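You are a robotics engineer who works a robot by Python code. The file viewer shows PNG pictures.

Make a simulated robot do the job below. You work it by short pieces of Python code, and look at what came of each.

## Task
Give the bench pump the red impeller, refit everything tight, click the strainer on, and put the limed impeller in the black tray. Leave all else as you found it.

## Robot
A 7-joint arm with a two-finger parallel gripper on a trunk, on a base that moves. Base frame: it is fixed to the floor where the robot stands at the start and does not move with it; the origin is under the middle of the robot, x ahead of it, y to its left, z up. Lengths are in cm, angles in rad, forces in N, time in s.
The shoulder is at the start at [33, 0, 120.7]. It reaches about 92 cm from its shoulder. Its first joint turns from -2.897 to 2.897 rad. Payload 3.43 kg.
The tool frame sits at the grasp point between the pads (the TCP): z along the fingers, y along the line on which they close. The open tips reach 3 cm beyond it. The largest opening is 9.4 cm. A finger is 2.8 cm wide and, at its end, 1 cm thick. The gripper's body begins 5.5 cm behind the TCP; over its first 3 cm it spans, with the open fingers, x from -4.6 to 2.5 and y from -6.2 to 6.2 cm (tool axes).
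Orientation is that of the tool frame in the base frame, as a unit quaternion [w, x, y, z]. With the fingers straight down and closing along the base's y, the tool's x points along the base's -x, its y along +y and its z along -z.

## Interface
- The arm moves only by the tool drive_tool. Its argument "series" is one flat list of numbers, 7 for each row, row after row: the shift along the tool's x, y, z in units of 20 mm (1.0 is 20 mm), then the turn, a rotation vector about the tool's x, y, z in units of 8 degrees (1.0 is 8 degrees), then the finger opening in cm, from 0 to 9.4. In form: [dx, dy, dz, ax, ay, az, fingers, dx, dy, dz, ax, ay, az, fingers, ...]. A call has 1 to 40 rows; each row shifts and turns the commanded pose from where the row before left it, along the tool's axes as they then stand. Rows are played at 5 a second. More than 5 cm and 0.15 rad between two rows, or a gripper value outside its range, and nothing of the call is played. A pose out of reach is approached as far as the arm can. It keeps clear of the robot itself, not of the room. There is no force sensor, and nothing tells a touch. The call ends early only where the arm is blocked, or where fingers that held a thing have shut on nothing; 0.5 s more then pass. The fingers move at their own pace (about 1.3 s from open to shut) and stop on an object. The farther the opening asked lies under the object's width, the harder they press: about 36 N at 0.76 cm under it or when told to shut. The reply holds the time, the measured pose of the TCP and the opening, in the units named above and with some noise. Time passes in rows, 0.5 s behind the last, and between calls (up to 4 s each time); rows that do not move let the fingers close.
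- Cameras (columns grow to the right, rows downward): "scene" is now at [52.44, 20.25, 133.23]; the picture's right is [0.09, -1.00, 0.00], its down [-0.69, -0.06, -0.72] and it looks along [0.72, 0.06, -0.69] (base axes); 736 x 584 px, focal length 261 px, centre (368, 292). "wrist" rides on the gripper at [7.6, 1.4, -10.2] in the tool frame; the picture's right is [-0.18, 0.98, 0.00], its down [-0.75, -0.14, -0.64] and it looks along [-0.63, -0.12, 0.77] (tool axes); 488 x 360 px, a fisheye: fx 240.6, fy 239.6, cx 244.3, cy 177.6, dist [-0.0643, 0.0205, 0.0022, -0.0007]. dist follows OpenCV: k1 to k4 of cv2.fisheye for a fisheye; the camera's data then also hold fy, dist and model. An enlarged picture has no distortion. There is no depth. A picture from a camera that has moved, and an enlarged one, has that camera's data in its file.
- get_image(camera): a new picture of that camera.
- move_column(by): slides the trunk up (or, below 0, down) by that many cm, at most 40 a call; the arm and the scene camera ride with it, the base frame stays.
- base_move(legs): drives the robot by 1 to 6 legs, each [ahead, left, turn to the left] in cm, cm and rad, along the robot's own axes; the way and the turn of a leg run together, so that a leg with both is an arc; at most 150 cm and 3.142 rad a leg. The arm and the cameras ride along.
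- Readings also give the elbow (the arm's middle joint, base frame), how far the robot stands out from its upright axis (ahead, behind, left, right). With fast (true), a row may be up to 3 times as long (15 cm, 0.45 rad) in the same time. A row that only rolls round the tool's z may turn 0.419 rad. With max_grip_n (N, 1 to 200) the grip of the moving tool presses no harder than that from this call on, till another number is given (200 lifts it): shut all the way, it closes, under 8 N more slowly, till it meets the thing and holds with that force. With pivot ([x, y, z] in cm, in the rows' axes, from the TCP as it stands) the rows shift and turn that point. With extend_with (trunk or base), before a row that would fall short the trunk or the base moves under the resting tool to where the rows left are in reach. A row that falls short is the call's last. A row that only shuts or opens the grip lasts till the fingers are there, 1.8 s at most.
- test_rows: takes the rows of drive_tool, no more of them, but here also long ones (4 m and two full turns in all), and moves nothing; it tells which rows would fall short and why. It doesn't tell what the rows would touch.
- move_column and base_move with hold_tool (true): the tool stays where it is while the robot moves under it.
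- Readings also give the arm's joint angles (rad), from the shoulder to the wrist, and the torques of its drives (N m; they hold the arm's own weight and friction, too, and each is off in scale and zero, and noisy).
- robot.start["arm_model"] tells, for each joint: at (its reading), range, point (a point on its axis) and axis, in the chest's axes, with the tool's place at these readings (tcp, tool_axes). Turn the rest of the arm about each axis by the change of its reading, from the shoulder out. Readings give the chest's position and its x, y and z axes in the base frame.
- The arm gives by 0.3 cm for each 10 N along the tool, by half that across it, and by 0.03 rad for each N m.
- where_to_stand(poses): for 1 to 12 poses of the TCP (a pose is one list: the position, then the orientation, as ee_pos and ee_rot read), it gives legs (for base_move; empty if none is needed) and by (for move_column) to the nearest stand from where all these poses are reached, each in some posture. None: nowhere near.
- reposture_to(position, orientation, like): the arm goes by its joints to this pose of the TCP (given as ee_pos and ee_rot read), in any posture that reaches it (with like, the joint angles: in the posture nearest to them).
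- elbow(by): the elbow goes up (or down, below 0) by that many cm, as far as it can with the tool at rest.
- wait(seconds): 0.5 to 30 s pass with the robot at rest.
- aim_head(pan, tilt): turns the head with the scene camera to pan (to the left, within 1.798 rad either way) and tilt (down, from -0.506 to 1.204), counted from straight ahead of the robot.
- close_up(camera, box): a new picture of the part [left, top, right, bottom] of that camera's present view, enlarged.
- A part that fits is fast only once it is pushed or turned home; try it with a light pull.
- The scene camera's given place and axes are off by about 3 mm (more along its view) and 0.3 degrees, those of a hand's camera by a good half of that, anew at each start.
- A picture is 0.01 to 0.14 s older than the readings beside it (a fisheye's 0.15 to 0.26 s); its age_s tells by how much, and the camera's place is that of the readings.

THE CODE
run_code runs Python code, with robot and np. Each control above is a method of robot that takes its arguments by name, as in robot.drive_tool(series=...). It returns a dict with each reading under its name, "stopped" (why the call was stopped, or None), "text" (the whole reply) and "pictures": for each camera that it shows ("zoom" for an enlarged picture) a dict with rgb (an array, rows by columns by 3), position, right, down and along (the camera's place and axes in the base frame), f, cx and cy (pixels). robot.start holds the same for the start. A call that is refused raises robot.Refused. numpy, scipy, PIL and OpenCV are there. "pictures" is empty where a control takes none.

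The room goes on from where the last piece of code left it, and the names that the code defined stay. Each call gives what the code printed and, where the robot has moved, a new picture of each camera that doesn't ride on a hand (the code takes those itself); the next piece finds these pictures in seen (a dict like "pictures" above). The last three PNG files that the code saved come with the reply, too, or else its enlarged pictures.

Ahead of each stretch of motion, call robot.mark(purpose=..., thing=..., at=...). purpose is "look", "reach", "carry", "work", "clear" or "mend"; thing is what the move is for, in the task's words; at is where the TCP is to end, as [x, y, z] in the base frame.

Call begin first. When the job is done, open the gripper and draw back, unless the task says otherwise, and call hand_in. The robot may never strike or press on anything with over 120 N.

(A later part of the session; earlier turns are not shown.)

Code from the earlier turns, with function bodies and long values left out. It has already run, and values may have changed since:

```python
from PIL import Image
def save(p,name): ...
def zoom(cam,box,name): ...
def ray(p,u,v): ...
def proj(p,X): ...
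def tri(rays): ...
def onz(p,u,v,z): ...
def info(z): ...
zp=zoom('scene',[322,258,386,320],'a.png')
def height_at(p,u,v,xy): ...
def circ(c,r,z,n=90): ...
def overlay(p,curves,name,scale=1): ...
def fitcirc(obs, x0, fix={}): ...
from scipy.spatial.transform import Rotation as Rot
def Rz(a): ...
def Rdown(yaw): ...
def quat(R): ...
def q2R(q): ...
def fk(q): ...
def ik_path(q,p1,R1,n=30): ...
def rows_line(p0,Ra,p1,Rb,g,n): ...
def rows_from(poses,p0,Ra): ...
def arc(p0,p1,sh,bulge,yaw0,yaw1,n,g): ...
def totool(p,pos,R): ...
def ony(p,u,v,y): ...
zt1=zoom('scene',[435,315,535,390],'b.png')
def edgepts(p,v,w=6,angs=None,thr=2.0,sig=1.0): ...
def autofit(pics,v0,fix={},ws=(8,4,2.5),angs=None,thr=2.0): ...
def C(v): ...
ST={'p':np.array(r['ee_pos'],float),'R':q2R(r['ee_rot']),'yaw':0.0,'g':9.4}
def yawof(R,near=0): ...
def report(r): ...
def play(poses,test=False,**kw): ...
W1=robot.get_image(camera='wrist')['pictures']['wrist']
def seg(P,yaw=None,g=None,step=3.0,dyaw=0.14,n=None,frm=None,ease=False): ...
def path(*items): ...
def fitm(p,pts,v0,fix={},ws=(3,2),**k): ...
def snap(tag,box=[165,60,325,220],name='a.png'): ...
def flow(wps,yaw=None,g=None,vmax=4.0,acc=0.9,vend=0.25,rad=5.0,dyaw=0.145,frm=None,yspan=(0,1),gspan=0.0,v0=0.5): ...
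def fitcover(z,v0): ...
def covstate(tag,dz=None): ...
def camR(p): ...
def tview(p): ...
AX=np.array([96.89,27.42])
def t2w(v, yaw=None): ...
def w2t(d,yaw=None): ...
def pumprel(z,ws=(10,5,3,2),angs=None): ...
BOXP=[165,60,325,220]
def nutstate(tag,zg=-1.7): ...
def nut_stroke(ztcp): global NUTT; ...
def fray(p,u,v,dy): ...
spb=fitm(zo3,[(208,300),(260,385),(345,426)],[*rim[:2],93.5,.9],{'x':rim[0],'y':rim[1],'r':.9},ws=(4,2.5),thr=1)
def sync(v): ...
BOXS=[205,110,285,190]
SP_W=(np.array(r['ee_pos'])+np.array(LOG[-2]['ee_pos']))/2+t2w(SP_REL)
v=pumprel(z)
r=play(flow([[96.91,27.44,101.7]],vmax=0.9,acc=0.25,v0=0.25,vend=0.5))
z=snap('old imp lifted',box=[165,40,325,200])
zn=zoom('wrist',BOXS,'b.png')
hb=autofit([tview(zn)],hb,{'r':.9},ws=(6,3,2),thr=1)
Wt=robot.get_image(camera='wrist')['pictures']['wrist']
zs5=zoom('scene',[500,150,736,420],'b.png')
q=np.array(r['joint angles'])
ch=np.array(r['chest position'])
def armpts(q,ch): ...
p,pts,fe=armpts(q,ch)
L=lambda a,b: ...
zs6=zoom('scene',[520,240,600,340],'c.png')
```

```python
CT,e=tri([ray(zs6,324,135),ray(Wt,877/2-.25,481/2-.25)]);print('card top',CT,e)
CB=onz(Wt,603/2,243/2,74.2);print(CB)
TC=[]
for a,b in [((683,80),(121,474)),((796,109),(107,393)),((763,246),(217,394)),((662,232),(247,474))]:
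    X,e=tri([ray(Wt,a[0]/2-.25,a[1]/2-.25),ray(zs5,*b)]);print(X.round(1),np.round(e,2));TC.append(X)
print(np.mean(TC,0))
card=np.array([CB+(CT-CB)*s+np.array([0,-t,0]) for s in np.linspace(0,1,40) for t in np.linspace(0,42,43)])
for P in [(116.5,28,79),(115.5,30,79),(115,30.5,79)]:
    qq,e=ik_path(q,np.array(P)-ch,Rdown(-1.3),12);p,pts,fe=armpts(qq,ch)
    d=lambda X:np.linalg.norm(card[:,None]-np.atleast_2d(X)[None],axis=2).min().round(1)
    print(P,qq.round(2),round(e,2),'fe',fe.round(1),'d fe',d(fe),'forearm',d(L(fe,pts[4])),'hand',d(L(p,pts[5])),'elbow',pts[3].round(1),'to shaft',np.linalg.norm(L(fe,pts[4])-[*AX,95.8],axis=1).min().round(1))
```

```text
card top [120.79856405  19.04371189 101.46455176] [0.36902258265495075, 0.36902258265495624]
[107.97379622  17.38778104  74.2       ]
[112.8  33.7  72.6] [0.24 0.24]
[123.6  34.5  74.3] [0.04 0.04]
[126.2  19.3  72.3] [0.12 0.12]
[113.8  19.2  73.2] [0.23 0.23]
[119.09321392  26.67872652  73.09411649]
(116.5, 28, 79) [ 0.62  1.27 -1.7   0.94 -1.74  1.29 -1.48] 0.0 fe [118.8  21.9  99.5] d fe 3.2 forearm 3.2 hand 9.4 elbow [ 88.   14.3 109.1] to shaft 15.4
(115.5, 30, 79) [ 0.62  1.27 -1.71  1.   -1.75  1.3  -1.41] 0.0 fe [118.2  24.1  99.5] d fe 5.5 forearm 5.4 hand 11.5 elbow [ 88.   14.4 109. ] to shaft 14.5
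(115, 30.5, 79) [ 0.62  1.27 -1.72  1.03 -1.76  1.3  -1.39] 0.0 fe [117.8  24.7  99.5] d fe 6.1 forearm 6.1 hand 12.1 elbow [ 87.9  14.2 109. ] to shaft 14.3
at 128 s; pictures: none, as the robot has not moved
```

```python
print(tri([ray(zp,650,332),ray(zt1,560,415)]),tri([ray(zp,646,128),ray(zt1,452,153)]),tri([ray(zp,644,380),ray(zt1,524,451)]))
for Wp,cs in [(Wt,[(683/2,80/2),(796/2,109/2),(763/2,246/2),(662/2,232/2)]),(W1,[(332,15),(390,15),(395,89),(337,93)])]:
    print([onz(Wp,*c,76.1).round(1)[:2].tolist() for c in cs])
lean=np.array([-0.75,0.66,0]);
def Rlean(a,yaw): return Rot.from_rotvec(np.cross([0,0,1],lean)*a).as_matrix()@Rdown(yaw)
for B in [(115.6,29.5),(115.3,30)]:
  for a in [0.1,0.14,0.18]:
    Rr=Rlean(a,-1.3);P=np.array([*B,74.3+2.7*np.sin(a)])-Rr[:,2]*4.6
    qq,e=ik_path(q,P-ch,Rr,12);p,pts,fe=armpts(qq,ch)
    print(B,a,P.round(2),qq.round(2),round(e,2),'fe',fe.round(1),'d fe',d(fe),'forearm',d(L(fe,pts[4])),'hand',d(L(p,pts[5])),'elbow',pts[3].round(1),'to shaft',np.linalg.norm(L(fe,pts[4])-[*AX,95.8],axis=1).min().round(1),np.linalg.norm(L(p,pts[5])-[*AX,92],axis=1).min().round(1))
```

```text
(array([112.47435653,  20.49644143,  75.82669437]), [0.060061678355574966, 0.060061678355607384]) (array([123.26122617,  21.15481241,  75.82900693]), [0.0117830851943929, 0.01178308519439802]) (array([112.66461136,  20.64242883,  73.24483972]), [0.016311166551010992, 0.016311166551011405])
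[[111.1, 33.7], [122.3, 34.5], [123.3, 20.7], [112.4, 20.1]]
[[111.7, 34.2], [122.6, 34.8], [123.8, 20.7], [111.5, 20.5]]
(115.6, 29.5) 0.1 [115.26  29.8   79.15] [ 0.64  1.29 -1.74  1.1  -1.85  1.27 -1.3 ] 0.0 fe [117.   25.6 100.2] d fe 7.3 forearm 7.3 hand 12.1 elbow [ 87.7  13.5 109.6] to shaft 14.3 17.7
(115.6, 29.5) 0.14 [115.12  29.92  79.23] [ 0.65  1.3  -1.75  1.15 -1.89  1.26 -1.26] 0.0 fe [116.5  26.5 100.4] d fe 8.3 forearm 8.3 hand 12.4 elbow [ 87.6  13.3 109.9] to shaft 14.1 17.2
(115.6, 29.5) 0.18 [114.98  30.04  79.31] [ 0.65  1.31 -1.76  1.18 -1.93  1.25 -1.21] 0.0 fe [116.   27.3 100.6] d fe 9.3 forearm 9.3 hand 12.7 elbow [ 87.6  13.1 110.1] to shaft 13.8 16.8
(115.3, 30) 0.1 [114.96  30.3   79.15] [ 0.64  1.29 -1.74  1.12 -1.85  1.27 -1.29] 0.0 fe [116.8  26.2 100.2] d fe 7.9 forearm 7.9 hand 12.6 elbow [ 87.7  13.5 109.6] to shaft 14.1 17.5
(115.3, 30) 0.14 [114.82  30.42  79.23] [ 0.65  1.3  -1.76  1.16 -1.89  1.26 -1.24] 0.0 fe [116.3  27.  100.4] d fe 8.9 forearm 8.8 hand 12.9 elbow [ 87.7  13.3 109.9] to shaft 13.8 17.0
(115.3, 30) 0.18 [114.68  30.54  79.31] [ 0.65  1.31 -1.77  1.2  -1.93  1.26 -1.19] 0.0 fe [115.8  27.9 100.6] d fe 9.9 forearm 9.8 hand 13.1 elbow [ 87.7  13.2 110.1] to shaft 13.6 16.6
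at 128 s; pictures: none, as the robot has not moved
```

```python
a=0.16;Rr=Rlean(a,-1.3);TR_P=np.array([116.0,29.5,74.3+2.7*np.sin(a)])-Rr[:,2]*4.6;print(TR_P)
robot.mark(purpose='carry',thing='limed impeller',at=[float(x) for x in TR_P])
ps=flow([[101,27.9,102.8],[TR_P[0]-1,TR_P[1],100],TR_P+[0,0,4.5]],rad=[2,8],vend=0.3)
n=len(ps);ps=[(P,Rlean(a*min(1,(k+1)/(n*0.6)),-1.3),g) for k,(P,R,g) in enumerate(ps)]
t=play(ps+[(TR_P,Rr,0.0)],test=True);print(n,t)
if t.startswith('every'):
    r=play(ps);print(r['elbow'])
    z=snap('over tray',box=[130,10,360,240])
    zs7=zoom('scene',[430,220,620,390],'b.png')
    p,pts,fe=armpts(np.array(r['joint angles']),np.array(r['chest position']));print(fe,d(fe))
    overlay(zs7,[L(pts[5],fe),L(fe,pts[4]),L(pts[5],p),L(CB,CT)],'b.png')
```

```text
[115.45034772  29.983694    79.27151606]
13 every row is in reach
t 131.2 pos [115.48, 30.0, 83.76] cmd [115.45  29.98  83.77] yaw -1.305/-1.306 zaxis [ 0.118 -0.105] gap 1.61 stop None
   q [0.66, 1.372, -1.738, 1.206, -1.861, 1.307, -1.229] tau [-0.48, 20.7, 8.88, 1.76, 0.71, -0.09, 0.22]
[87.95, 12.57, 112.91]
[116.77807654  26.86820926 105.21880958] 9.6
at 131 s; pictures: scene, a.png, b.png
```

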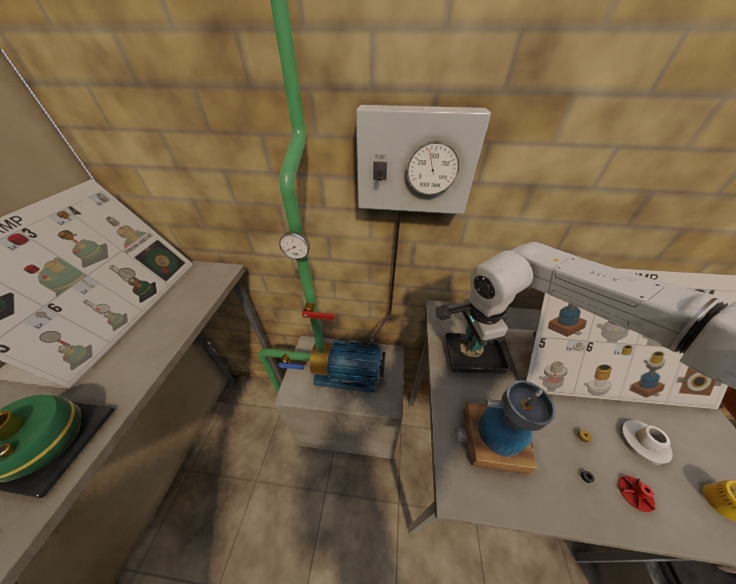

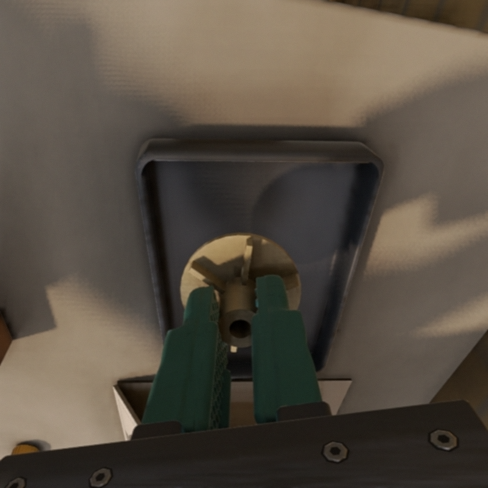

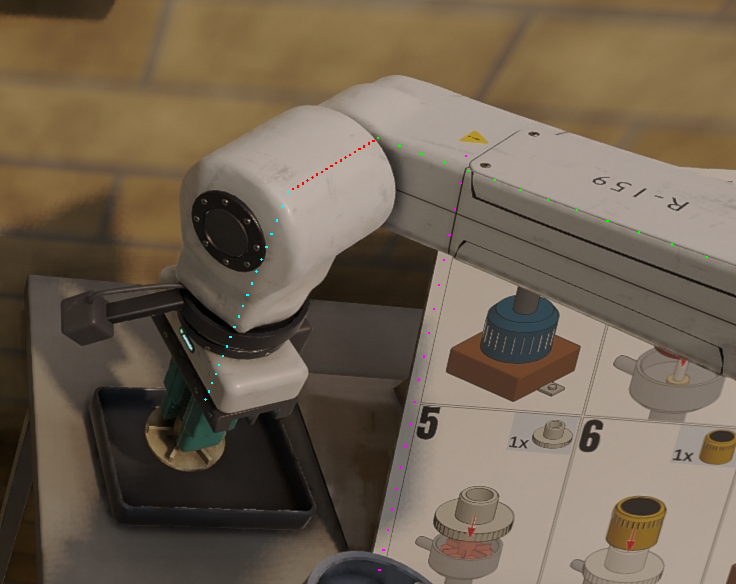

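```python
cs=[onz(z,*c,76.2) for c in [(137,156),(385,158),(322,376)]];print(np.round(cs,1))
a=0.07;Rr=Rlean(a,-1.3);TR_P=np.array([116.0,29.5,74.35+2.7*np.sin(a)])-Rr[:,2]*4.6
overlay(z,[circ([116,29.5],2.7,74.3),circ([116,29.5],2.7,76.2)],'c.png')
if cs[0][0]<112.4 and cs[0][1]>33.2:
    ps=flow([TR_P],vmax=1.3,vend=0.15);n=len(ps)
    ps=[(P,Rlean(0.16+(a-0.16)*min(1,(k+1)/(n*0.7)),-1.3),g) for k,(P,R,g) in enumerate(ps)]
    r=play(ps)
    z=snap('in tray',box=[165,50,325,210])
    zs7=zoom('scene',[430,220,620,390],'b.png')
```

```text
[[111.6  33.7  76.2]
 [122.3  34.3  76.2]
 [123.1  20.1  76.2]]
t 132.7 pos [115.64, 29.54, 79.31] cmd [115.76  29.71  79.13] yaw -1.297/-1.301 zaxis [ 0.059 -0.052] gap 1.61 stop None
   q [0.628, 1.29, -1.738, 1.054, -1.817, 1.264, -1.349] tau [-0.72, 20.99, 8.09, 1.18, 0.89, -0.13, 0.11]
at 133 s; pictures: scene, c.png, a.png, b.png
```

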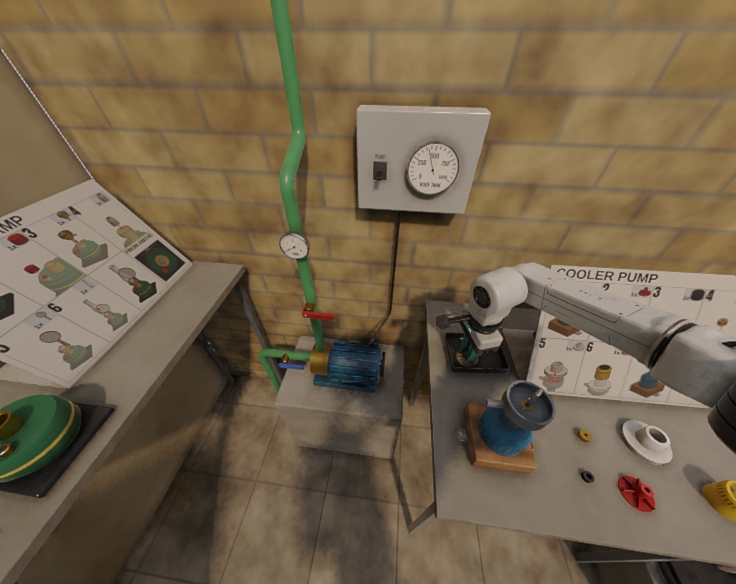

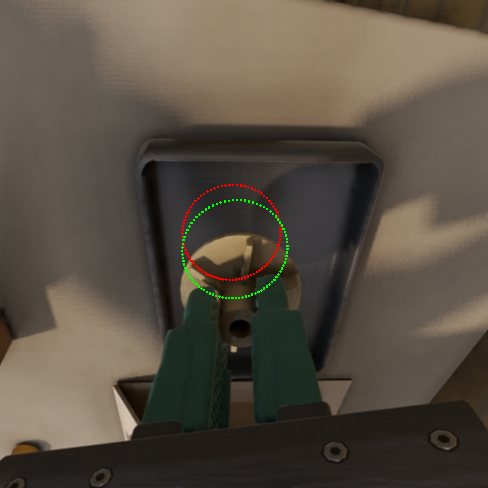

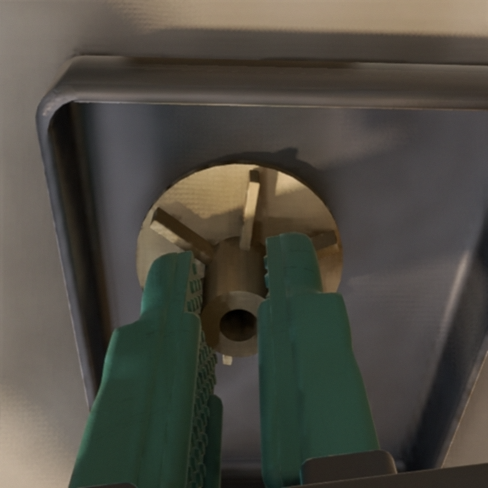

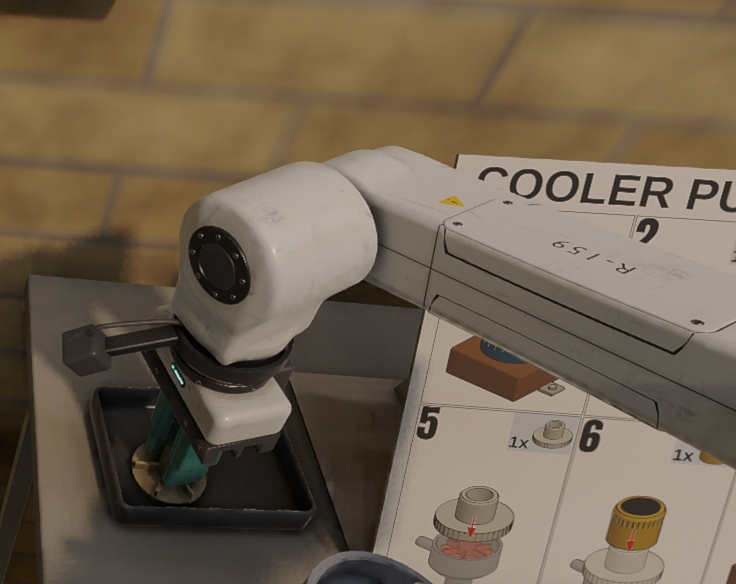

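```python
r=play([(TR_P-[0,0,0.2],Rr,0.0)])
robot.mark(purpose='clear',thing='limed impeller',at=[114,29.8,98])
r=play([(ST['p'],Rr,3.6)])
z=snap('old released',box=[165,50,325,210],name='c.png')
hb2=autofit([tview(z)],hb-[0,0,.1,0],{'r':.9},ws=(8,4,2),thr=1)
robot.mark(purpose='reach',thing='red impeller',at=[89.95,3.85,78.5])
ps=flow([[114.3,30.5,99],[103,20,103],[89.95,3.85,93],[89.95,3.85,81.2]],rad=[8,7,7],vend=0.1);n=len(ps)
ps=[(P,Rlean(0.07*np.clip(1-(k-3)/6,0,1),-1.3),g) for k,(P,R,g) in enumerate(ps)]
t=play(ps,test=True);print(n,t)
if t.startswith('every'):
    r=play(ps)
    z=snap('above red',box=[190,80,300,190])
    zo5=zoom('scene',[498,372,562,424],'b.png')
```

```text
t 133.2 pos [115.73, 29.61, 79.07] cmd [115.76  29.71  78.93] yaw -1.297/-1.301 zaxis [ 0.057 -0.051] gap 1.61 stop None
   q [0.627, 1.286, -1.738, 1.047, -1.815, 1.26, -1.354] tau [-1.42, 20.86, 7.99, 1.72, 0.97, 0.15, 0.1]
t 133.9 pos [115.75, 29.61, 79.06] cmd [115.76  29.71  78.93] yaw -1.297/-1.301 zaxis [ 0.057 -0.051] gap 3.58 stop None
   q [0.627, 1.286, -1.738, 1.049, -1.817, 1.26, -1.353] tau [-0.55, 20.83, 7.74, 1.86, 0.83, -0.02, 0.13]
fit [-0.246 -0.038 -2.009  0.9  ] n 52 med 0.0151 inl 0.9
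23 every row is in reach
t 138.9 pos [89.94, 3.76, 81.16] cmd [89.95  3.85 81.2 ] yaw -1.297/-1.300 zaxis [ 0.002 -0.001] gap 3.58 stop None
   q [1.614, 1.319, -1.855, 1.698, -1.866, 1.33, -1.689] tau [-0.92, 16.23, 8.63, 2.56, 0.84, -0.12, 0.1]
at 139 s; pictures: scene, c.png, a.png, b.png
```

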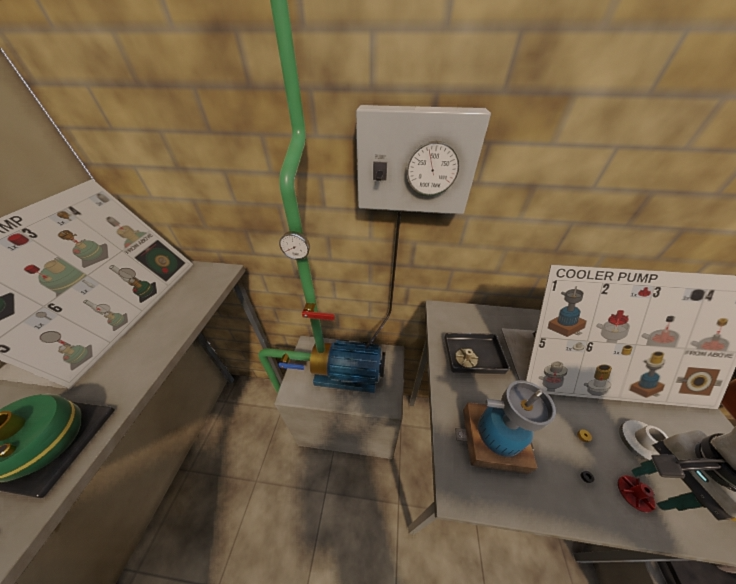

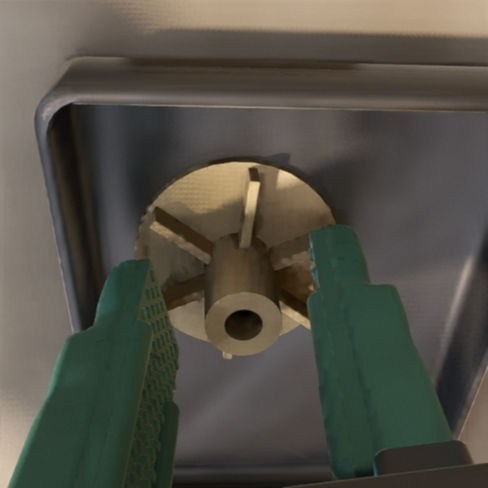

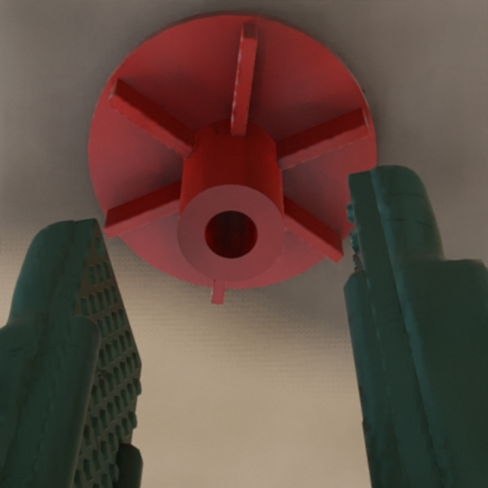

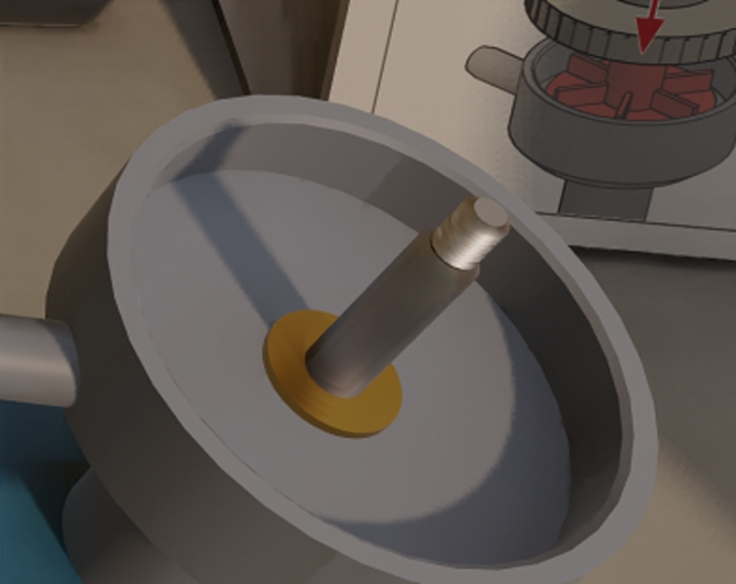

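```python
hr=fitm(tview(z),[(178,235),(284,235),(231,184),(231,282)],[0,0,-4.2,.9],{'r':.9},thr=1)
dr=autofit([tview(z)],[hr[0],hr[1],hr[2]-2.7,2.7],{'r':2.7},ws=(4,2.5,2),thr=1)
tgt=ST['p']+t2w(hr)+[0,0,1.5];print(tgt)
r=play(path(dict(P=tgt+[0,0,0.35],n=3,g=2.8),dict(P=tgt,n=1),dict(g=0.0,n=1)),max_grip_n=25)
z=snap('red gripped',box=[190,90,300,200])
hr=autofit([tview(z)],[0,0,-1.5,.9],{'r':.9},ws=(8,4,2),thr=1)
hh=autofit([tview(z)],[*hr[:3],.44],{'z':hr[2]},ws=(4,2),thr=1)
dr=autofit([tview(z)],[hr[0],hr[1],hr[2]-2.7,2.7],{'r':2.7},ws=(4,2.5,2),thr=1)
overlay(tview(z),[C(hr),C(hh),C(dr)],'a.png',2)
```

```text
fit [ 0.008  0.105 -4.35   0.9  ] n 59 med 0.0039 inl 1.0
fit [-3.000e-03  1.100e-01 -7.089e+00  2.700e+00] n 53 med 0.004 inl 1.0
[89.84671412  3.82974541 78.34977892]
t 140.9 pos [90.07, 3.84, 78.44] cmd [89.85  3.83 78.35] yaw -1.297/-1.300 zaxis [0.003 0.   ] gap 1.72 stop None
   q [1.609, 1.274, -1.878, 1.655, -1.906, 1.302, -1.709] tau [-0.42, 16.13, 8.12, 2.93, 0.72, -0.14, 0.09]
fit [-0.048  0.01  -1.464  0.9  ] n 44 med 0.0039 inl 1.0
fit [-0.049  0.003 -1.464  0.442] n 60 med 0.0003 inl 1.0
fit [-0.046  0.008 -4.165  2.7  ] n 36 med 0.0036 inl 1.0
at 141 s; pictures: scene, a.png
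```

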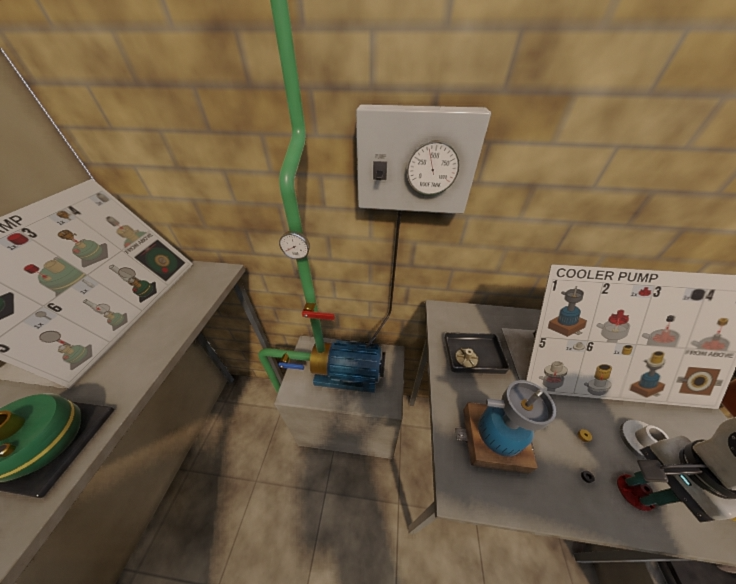

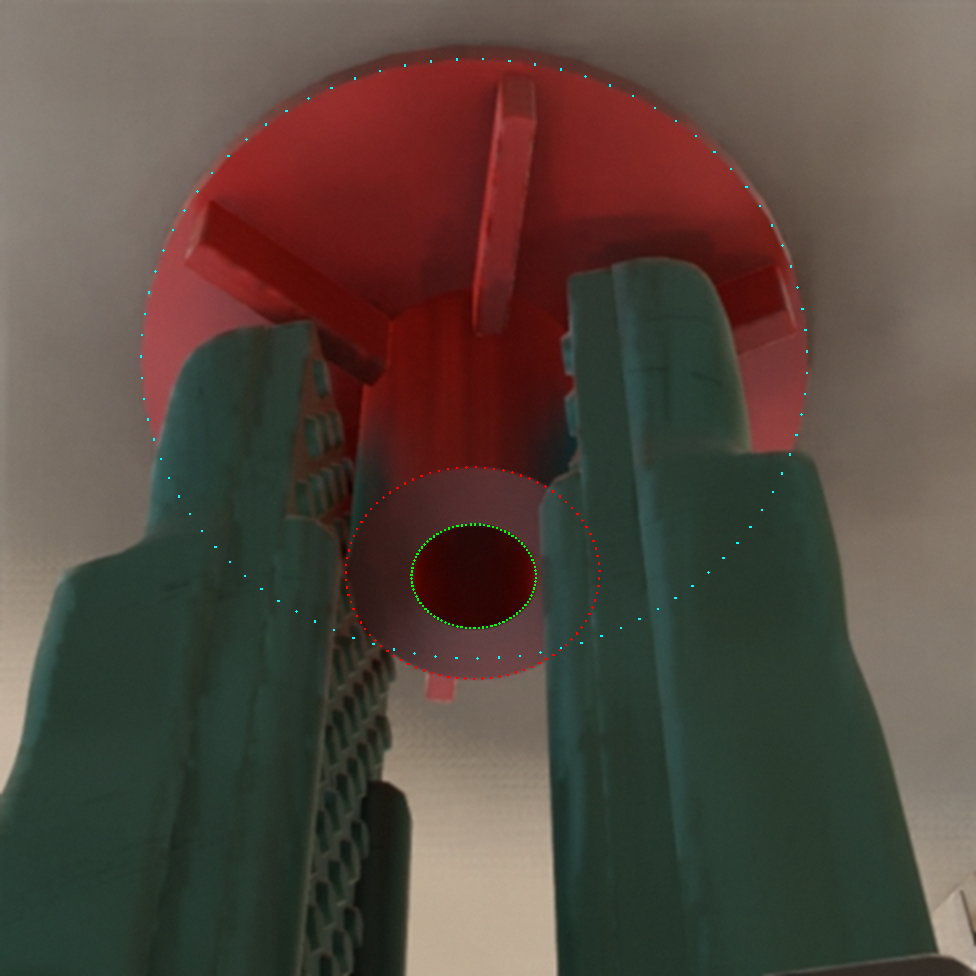

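```python
robot.mark(purpose='carry',thing='red impeller',at=[*AX,95.25])
ST['p']=ST['p']+np.array([0.1,0,0.03])
A0=np.array([*AX,0])-t2w([dr[0],dr[1],0])
ps=flow([[ST['p'][0],ST['p'][1],92],[92.5,14,103.3],A0+[0,0,103.6],A0+[0,0,101.2]],rad=[7,7,2],vend=0.08)
r=play(ps)
BOXU=[165,40,325,200]
z=snap('red above',box=BOXU);v=pumprel(z,angs=np.arange(-120,121,4))
zn=zoom('wrist',[190,90,300,200],'b.png')
hr=autofit([tview(zn)],hr,{'r':.9},ws=(5,3,2),thr=1)
dr=autofit([tview(zn)],dr,{'r':2.7},ws=(4,2.5,2),thr=1)
overlay(tview(z),[C(v),C(dr),C(hr)],'a.png',2)
zoom('scene',[495,355,595,434],'c.png');
```

```text
t 144.7 pos [96.8, 27.32, 101.19] cmd [ 96.89  27.47 101.2 ] yaw -1.297/-1.300 zaxis [0.003 0.   ] gap 1.72 stop None
   q [1.093, 1.597, -1.564, 1.955, -1.545, 1.567, -0.984] tau [-0.49, 15.28, 8.98, 0.34, 0.95, 0.0, 0.06]
fit [-0.017 -0.111 -9.199  3.6  ] n 54 med 0.0064 inl 1.0
TCP by camera [ 96.778  27.407 101.379] cmd [ 96.885  27.466 101.2  ]
fit [-0.054  0.005 -1.473  0.9  ] n 41 med 0.0024 inl 1.0
fit [-0.051  0.01  -4.173  2.7  ] n 32 med 0.0036 inl 1.0
at 145 s; pictures: scene, b.png, a.png, c.png
```

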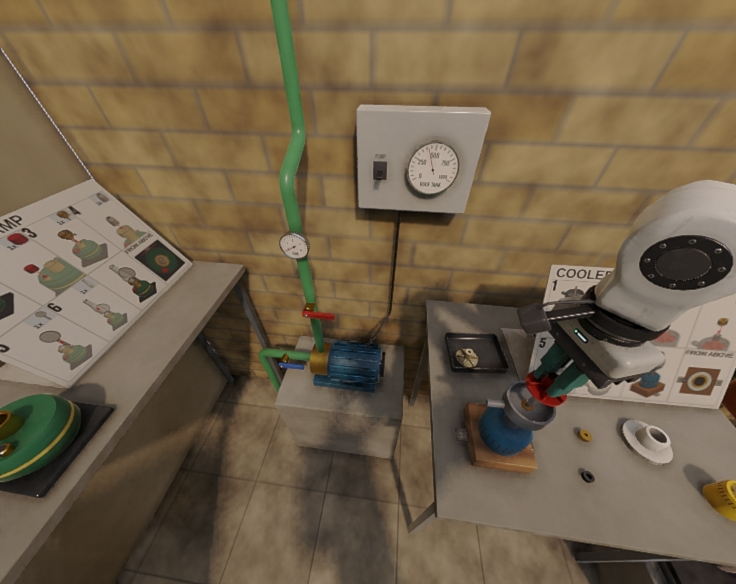

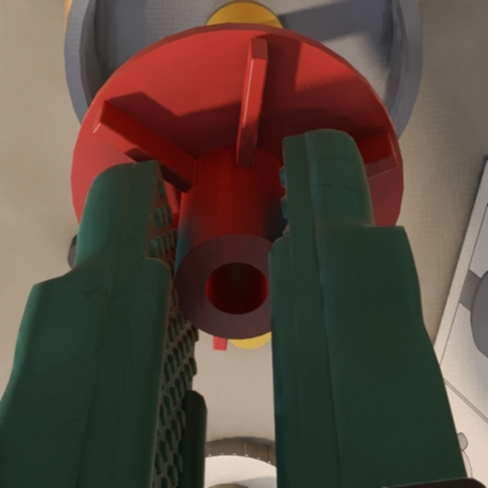

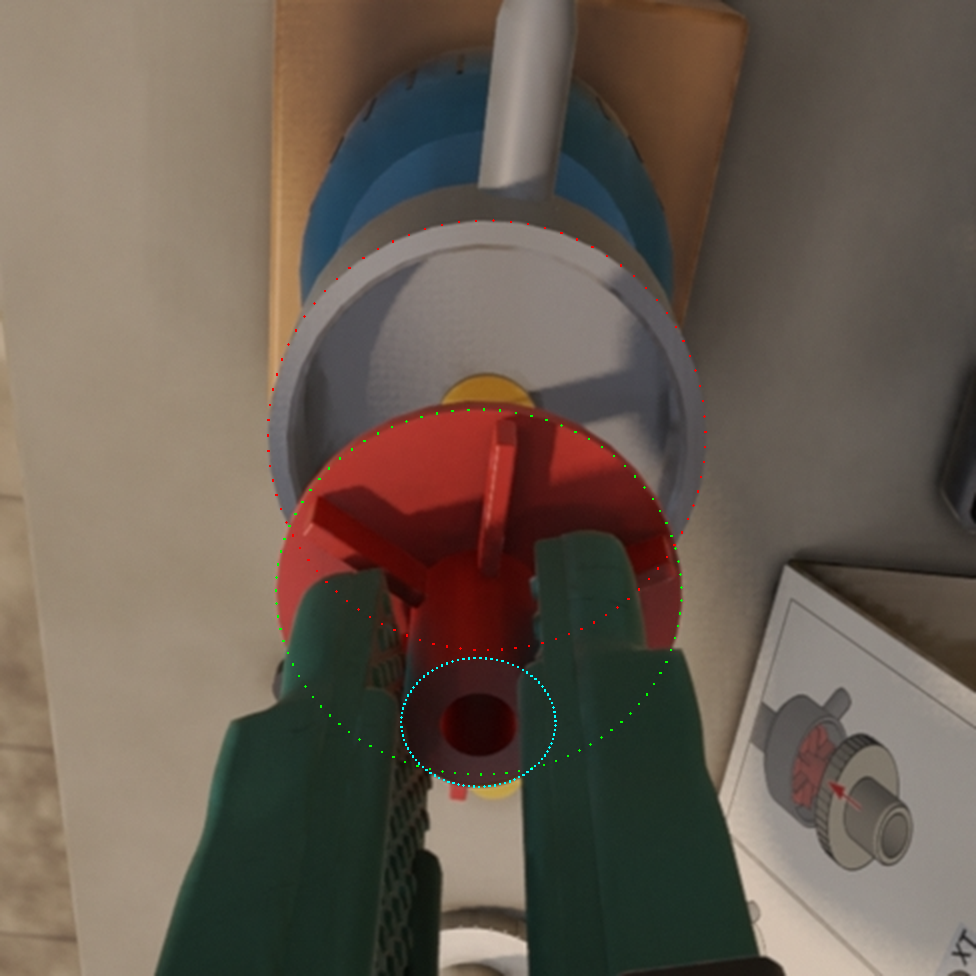

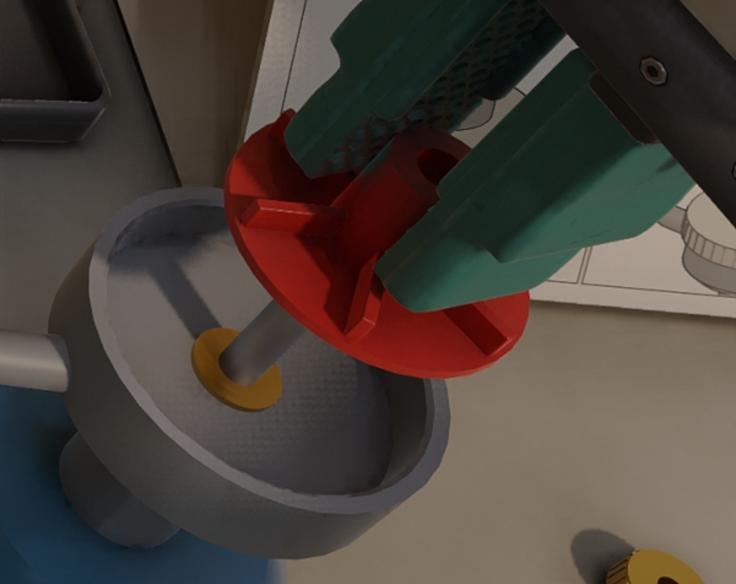

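```python
sync(v);A0=np.array([*AX,0])-t2w([dr[0],dr[1],0])
r=play(path(dict(P=A0+[0,0,100.8],n=1),dict(P=A0+[0,0,99.75],n=3),dict(P=A0+[0,0,99.65],n=1)))
def redstate(tag):
    global v,hr,dr
    z=snap(tag,box=BOXU);v=pumprel(z,angs=np.arange(-100,101,4))
    zn=zoom('wrist',[190,90,300,200],'b.png')
    hr=autofit([tview(zn)],hr,{'r':.9},ws=(5,3,2),thr=1)
    dr=autofit([tview(zn)],dr,{'r':2.7},ws=(4,2.5,2),thr=1)
    print('disc-rim',(dr-v)[:3].round(3),'hubtop-rim',(hr-v)[:3].round(3))
    overlay(tview(z),[C(v),C(dr),C(hr)],'a.png');zoom('scene',[495,355,595,434],'c.png')
redstate('red on tip')
```

```text
t 146.0 pos [96.88, 27.53, 99.44] cmd [96.89 27.47 99.65] yaw -1.297/-1.300 zaxis [0.001 0.002] gap 1.72 stop None
   q [1.089, 1.574, -1.595, 1.953, -1.578, 1.548, -0.983] tau [-0.96, 15.78, 8.81, 0.56, 0.84, -0.08, 0.15]
fit [ 0.039 -0.031 -7.435  3.6  ] n 49 med 0.0061 inl 1.0
TCP by camera [96.871 27.374 99.615] cmd [96.886 27.471 99.65 ]
fit [-0.052  0.005 -1.468  0.9  ] n 39 med 0.0027 inl 1.0
fit [-0.048  0.01  -4.166  2.7  ] n 32 med 0.0037 inl 1.0
disc-rim [-0.087  0.041  3.269] hubtop-rim [-0.091  0.036  5.967]
at 146 s; pictures: scene, b.png, a.png, c.png
```

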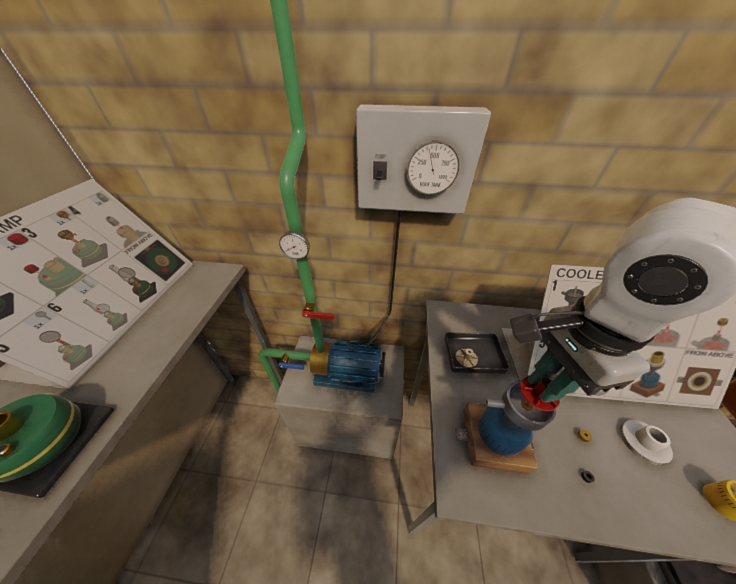

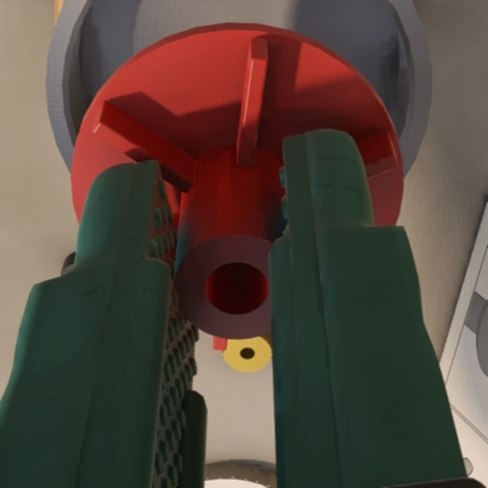

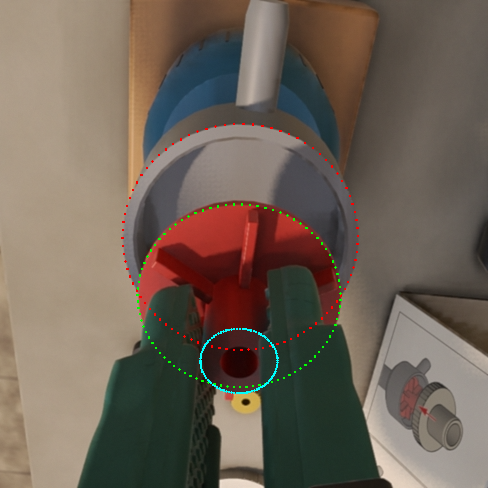

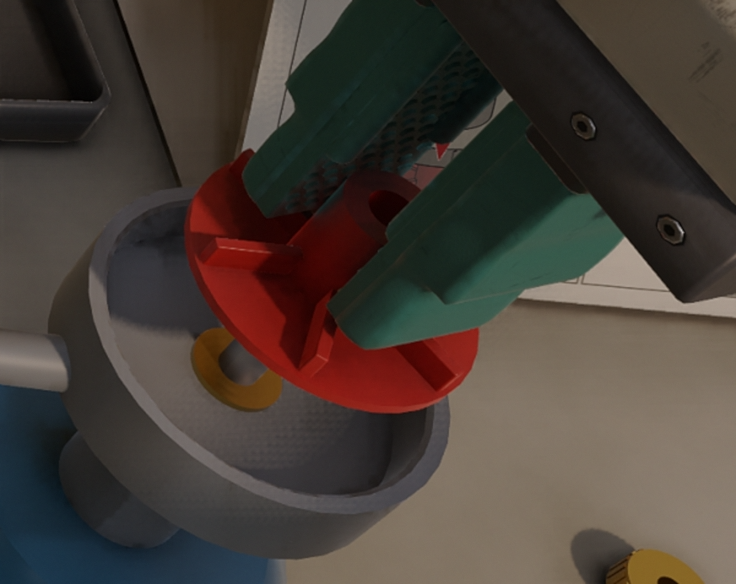

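```python
P1=ST['p']+t2w([0.075,-0.035,0])
r=play(path(dict(P=P1-[0,0,0.2],n=1),dict(P=P1-[0,0,1.2],n=3),dict(P=P1-[0,0,4.0],n=4),dict(P=P1-[0,0,4.55],n=2)))
redstate('red seated')
```

```text
t 148.2 pos [96.94, 27.51, 95.19] cmd [96.9  27.55 95.1 ] yaw -1.297/-1.300 zaxis [ 0.002 -0.001] gap 1.72 stop None
   q [1.086, 1.518, -1.67, 1.941, -1.658, 1.497, -0.984] tau [-0.91, 13.66, 7.19, 0.62, 0.41, -0.54, 0.07]
fit [-0.087  0.041 -3.106  3.6  ] n 51 med 0.0044 inl 0.96
TCP by camera [96.907 27.514 95.286] cmd [96.899 27.553 95.1  ]
fit [-0.037  0.004 -1.44   0.9  ] n 37 med 0.0031 inl 1.0
fit [-0.046  0.008 -4.16   2.7  ] n 38 med 0.0038 inl 1.0
disc-rim [ 0.041 -0.034 -1.055] hubtop-rim [ 0.05  -0.037  1.665]
at 148 s; pictures: scene, b.png, a.png, c.png
```

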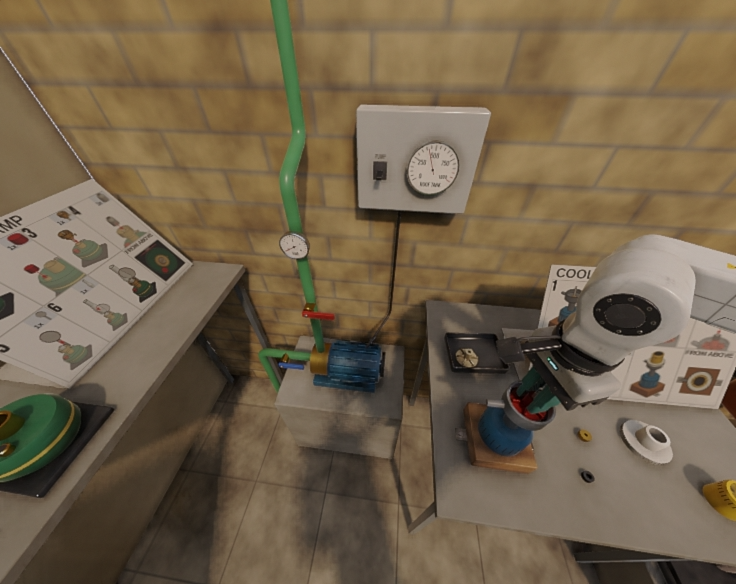

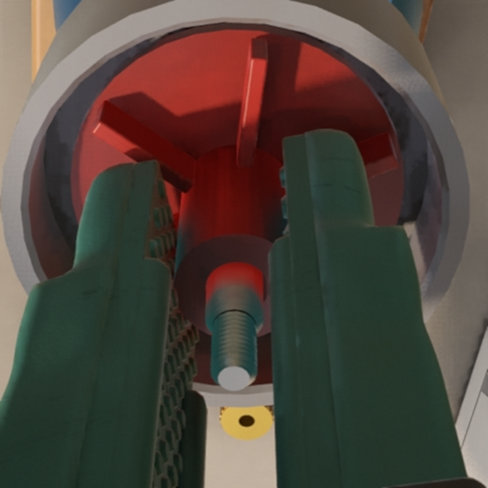

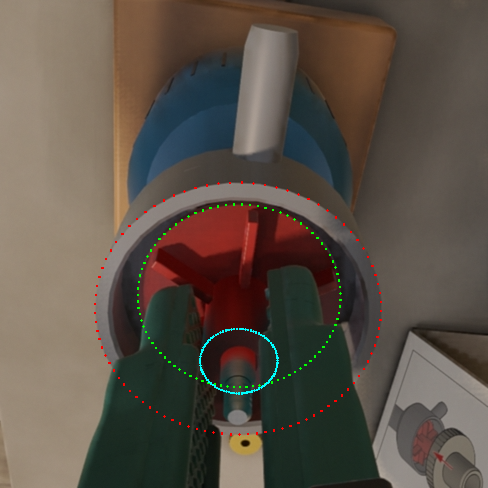

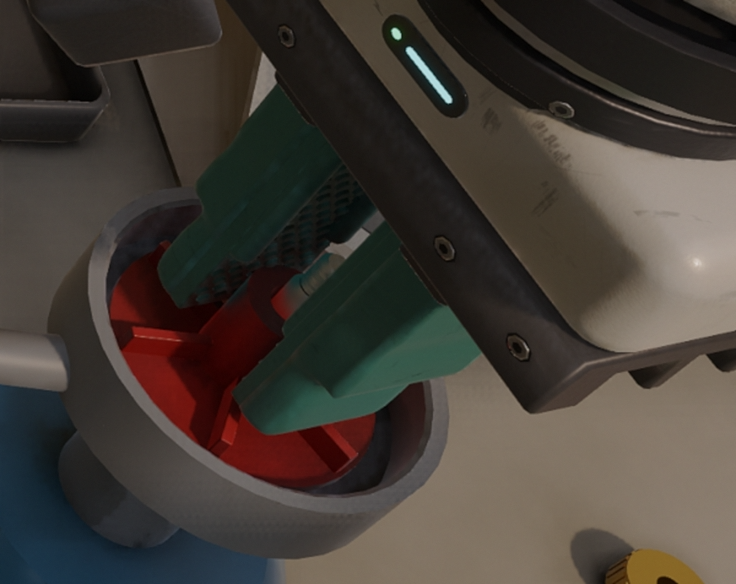

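```python
robot.mark(purpose='clear',thing='red impeller',at=[*AX,101])
r=play([(ST['p']+[0,-0.05,0.15],ST['R'],2.8),(ST['p']+[0,-0.05,0.15],ST['R'],2.8)])
redstate('red released')
if r['finger_gap']>2.5:
    robot.mark(purpose='reach',thing='black spacer',at=[91.6,11.48,77.05])
    ps=flow([[ST['p'][0],ST['p'][1],102.5],[92.8,15,100.5],[91.6,11.48,90],[91.6,11.48,79.2]],rad=[2.5,6,5],vend=0.08,g=3.2,gspan=0.3)
    r=play(ps)
    z=snap('above spacer 2',box=[205,90,285,170])
    g=w2t(SP_W-np.array(r['ee_pos']))
    sp=autofit([tview(z)],[*g,.9],{'r':.9},ws=(16,8,4,2),thr=1)
    overlay(tview(z),[C(sp)],'a.png')
    zo6=zoom('scene',[498,372,562,424],'b.png')
    rim=autofit([zo6],[97.07,27.6,91.65,3.6],{'r':3.6},ws=(12,6,3,2))
    hs=autofit([zo6],[*rim[:2],rim[2]+1.6,.9],{'r':.9,'x':rim[0],'y':rim[1]},ws=(6,3,2),thr=1);print(hs[2]-rim[2])
    overlay(zo6,[C(rim),C(hs)],'b.png')
```

```text
t 149.1 pos [96.94, 27.58, 95.11] cmd [96.9  27.5  95.25] yaw -1.297/-1.300 zaxis [0.003 0.   ] gap 2.81 stop None
   q [1.086, 1.517, -1.672, 1.941, -1.66, 1.496, -0.984] tau [-0.47, 15.93, 8.85, 1.66, 0.97, -0.03, 0.12]
fit [-0.092  0.073 -2.92   3.6  ] n 49 med 0.0016 inl 1.0
TCP by camera [96.936 27.528 95.1  ] cmd [96.899 27.503 95.25 ]
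fit [-0.042  0.038 -1.294  0.9  ] n 53 med 0.0027 inl 0.98
fit [-0.008 -0.01  -4.101  2.7  ] n 21 med 0.0075 inl 0.95
disc-rim [ 0.084 -0.084 -1.181] hubtop-rim [ 0.05  -0.035  1.625]
t 152.7 pos [91.56, 11.47, 79.06] cmd [91.6  11.48 79.2 ] yaw -1.297/-1.300 zaxis [0.003 0.   ] gap 3.2 stop None
   q [1.485, 1.292, -1.911, 1.773, -1.927, 1.307, -1.461] tau [-0.05, 14.88, 8.0, 2.84, 0.85, -0.16, 0.06]
fit [ 0.11   0.042 -4.11   0.9  ] n 59 med 0.001 inl 1.0
fit [97.107 27.554 91.575  3.6  ] n 55 med 0.0048 inl 1.0
fit [97.107 27.554 93.201  0.9  ] n 20 med 0.0087 inl 0.95
1.6262853574417164
at 153 s; pictures: scene, c.png, a.png, b.png
```

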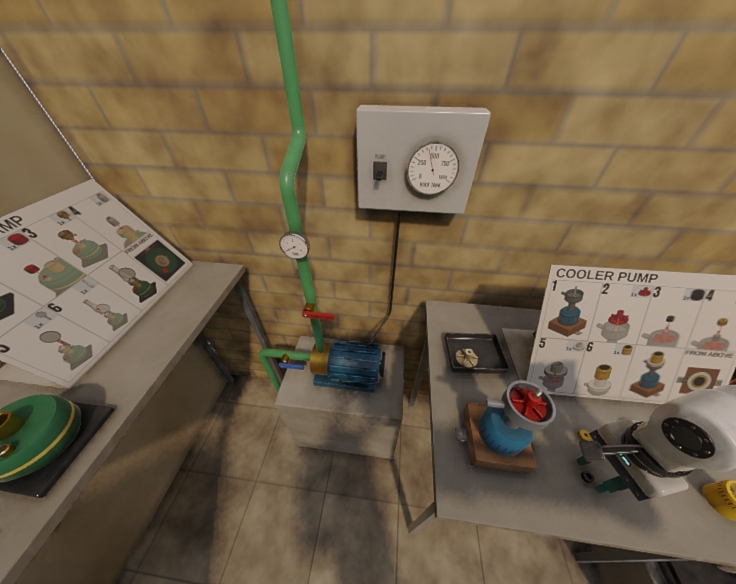

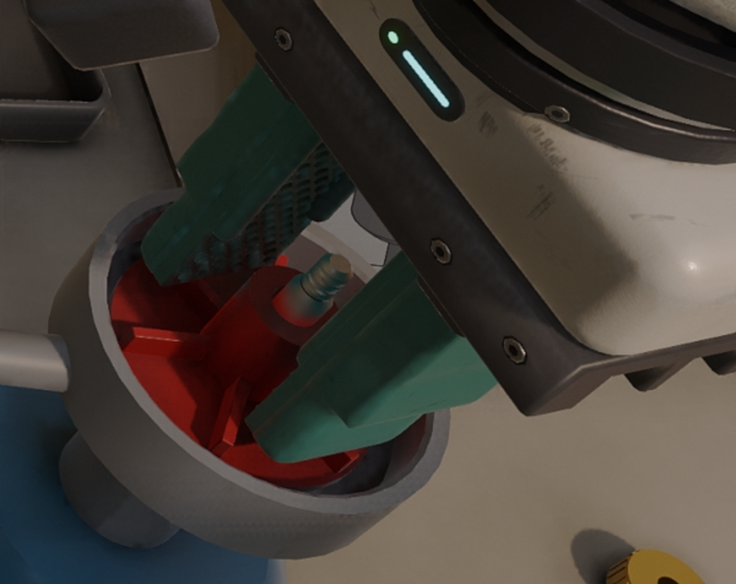

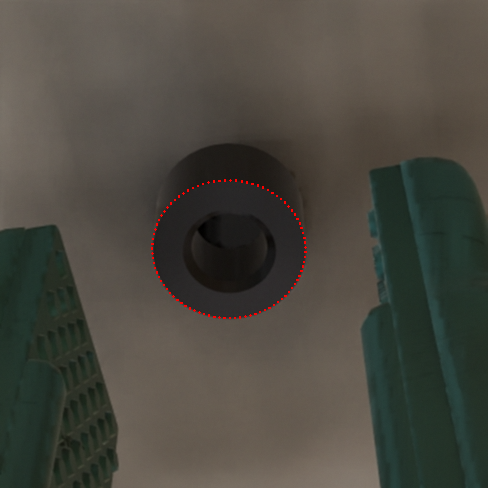

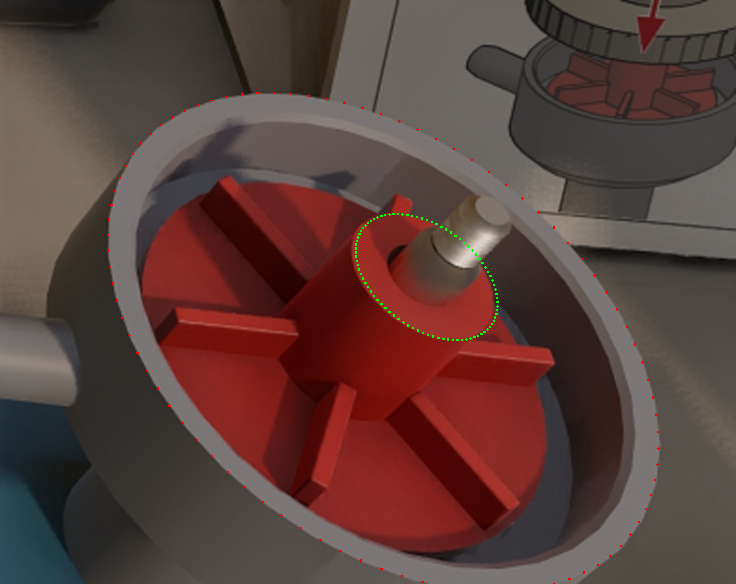

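```python
tgt=ST['p']+t2w(sp)+[0,0,2.17];print(tgt)
r=play(path(dict(P=tgt+[0,0,0.3],n=2,g=2.6),dict(P=tgt,n=1),dict(g=0.0,n=1)),max_grip_n=15)
def spfit(z):
    global sp,spb
    sp=autofit([tview(z)],sp,{'r':.9},ws=(8,4,2),thr=1)
    spb=autofit([tview(z)],[sp[0],sp[1],sp[2]-1,.9],{'r':.9,'z':sp[2]-1},ws=(5,3,2),thr=.5,angs=np.arange(-50,51,4))
z=snap('spacer gripped 2',box=BOXS);sp=np.array([0,0,-2.15,.9]);spfit(z)
overlay(tview(z),[C(sp),C(spb)],'a.png')
```

```text
[91.52974454 11.57511725 77.25991165]
t 154.7 pos [91.61, 11.59, 77.06] cmd [91.53 11.58 77.26] yaw -1.297/-1.300 zaxis [0.003 0.   ] gap 1.64 stop None
   q [1.48, 1.265, -1.937, 1.744, -1.951, 1.279, -1.468] tau [-0.48, 15.24, 8.07, 2.61, 0.85, -0.1, 0.11]
fit [-5.00e-02 -1.00e-03 -2.17e+00  9.00e-01] n 43 med 0.0019 inl 1.0
fit [-5.00e-02  2.00e-03 -3.17e+00  9.00e-01] n 25 med 0.0023 inl 1.0
at 155 s; pictures: scene, a.png
```

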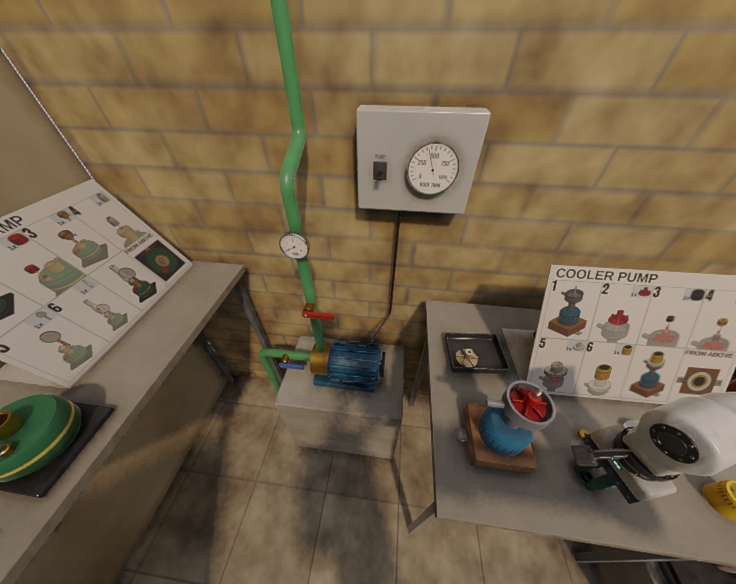

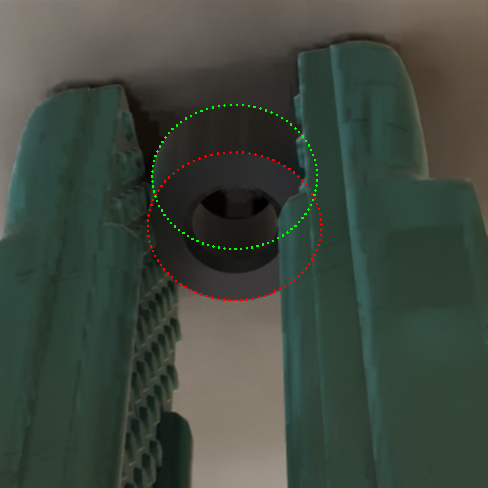

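```python
robot.mark(purpose='carry',thing='black spacer',at=[*AX,96.95])
A0=np.array([*AX,0])-t2w([sp[0],sp[1],0])
ps=flow([[ST['p'][0],ST['p'][1],91],[93,16,102],A0+[0,0,102.4],A0+[0,0,99.8]],rad=[6,6,2],vend=0.08)
r=play(ps)
def spstate(tag):
    global v
    z=snap(tag,box=BOXP);v=pumprel(z)
    zn=zoom('wrist',BOXS,'b.png');spfit(zn);print('bottom-rim',(spb-v)[:3].round(3))
    overlay(tview(z),[C(v),C(sp)],'a.png');zoom('scene',[495,355,595,434],'c.png')
spstate('spacer above')
```

```text
t 158.1 pos [96.98, 27.51, 99.64] cmd [96.88 27.47 99.8 ] yaw -1.297/-1.300 zaxis [ 0.002 -0.001] gap 1.63 stop None
   q [1.089, 1.567, -1.595, 1.951, -1.585, 1.55, -0.983] tau [-0.35, 15.31, 8.75, 0.46, 0.88, -0.15, 0.11]
fit [-0.056  0.023 -7.558  3.6  ] n 44 med 0.006 inl 0.95
TCP by camera [96.897 27.48  99.738] cmd [96.876 27.468 99.8  ]
fit [-7.000e-02  1.000e-03 -2.204e+00  9.000e-01] n 42 med 0.0018 inl 1.0
fit [-0.07   0.005 -3.204  0.9  ] n 26 med 0.0006 inl 1.0
bottom-rim [-0.014 -0.018  4.353]
at 158 s; pictures: scene, b.png, a.png, c.png
```

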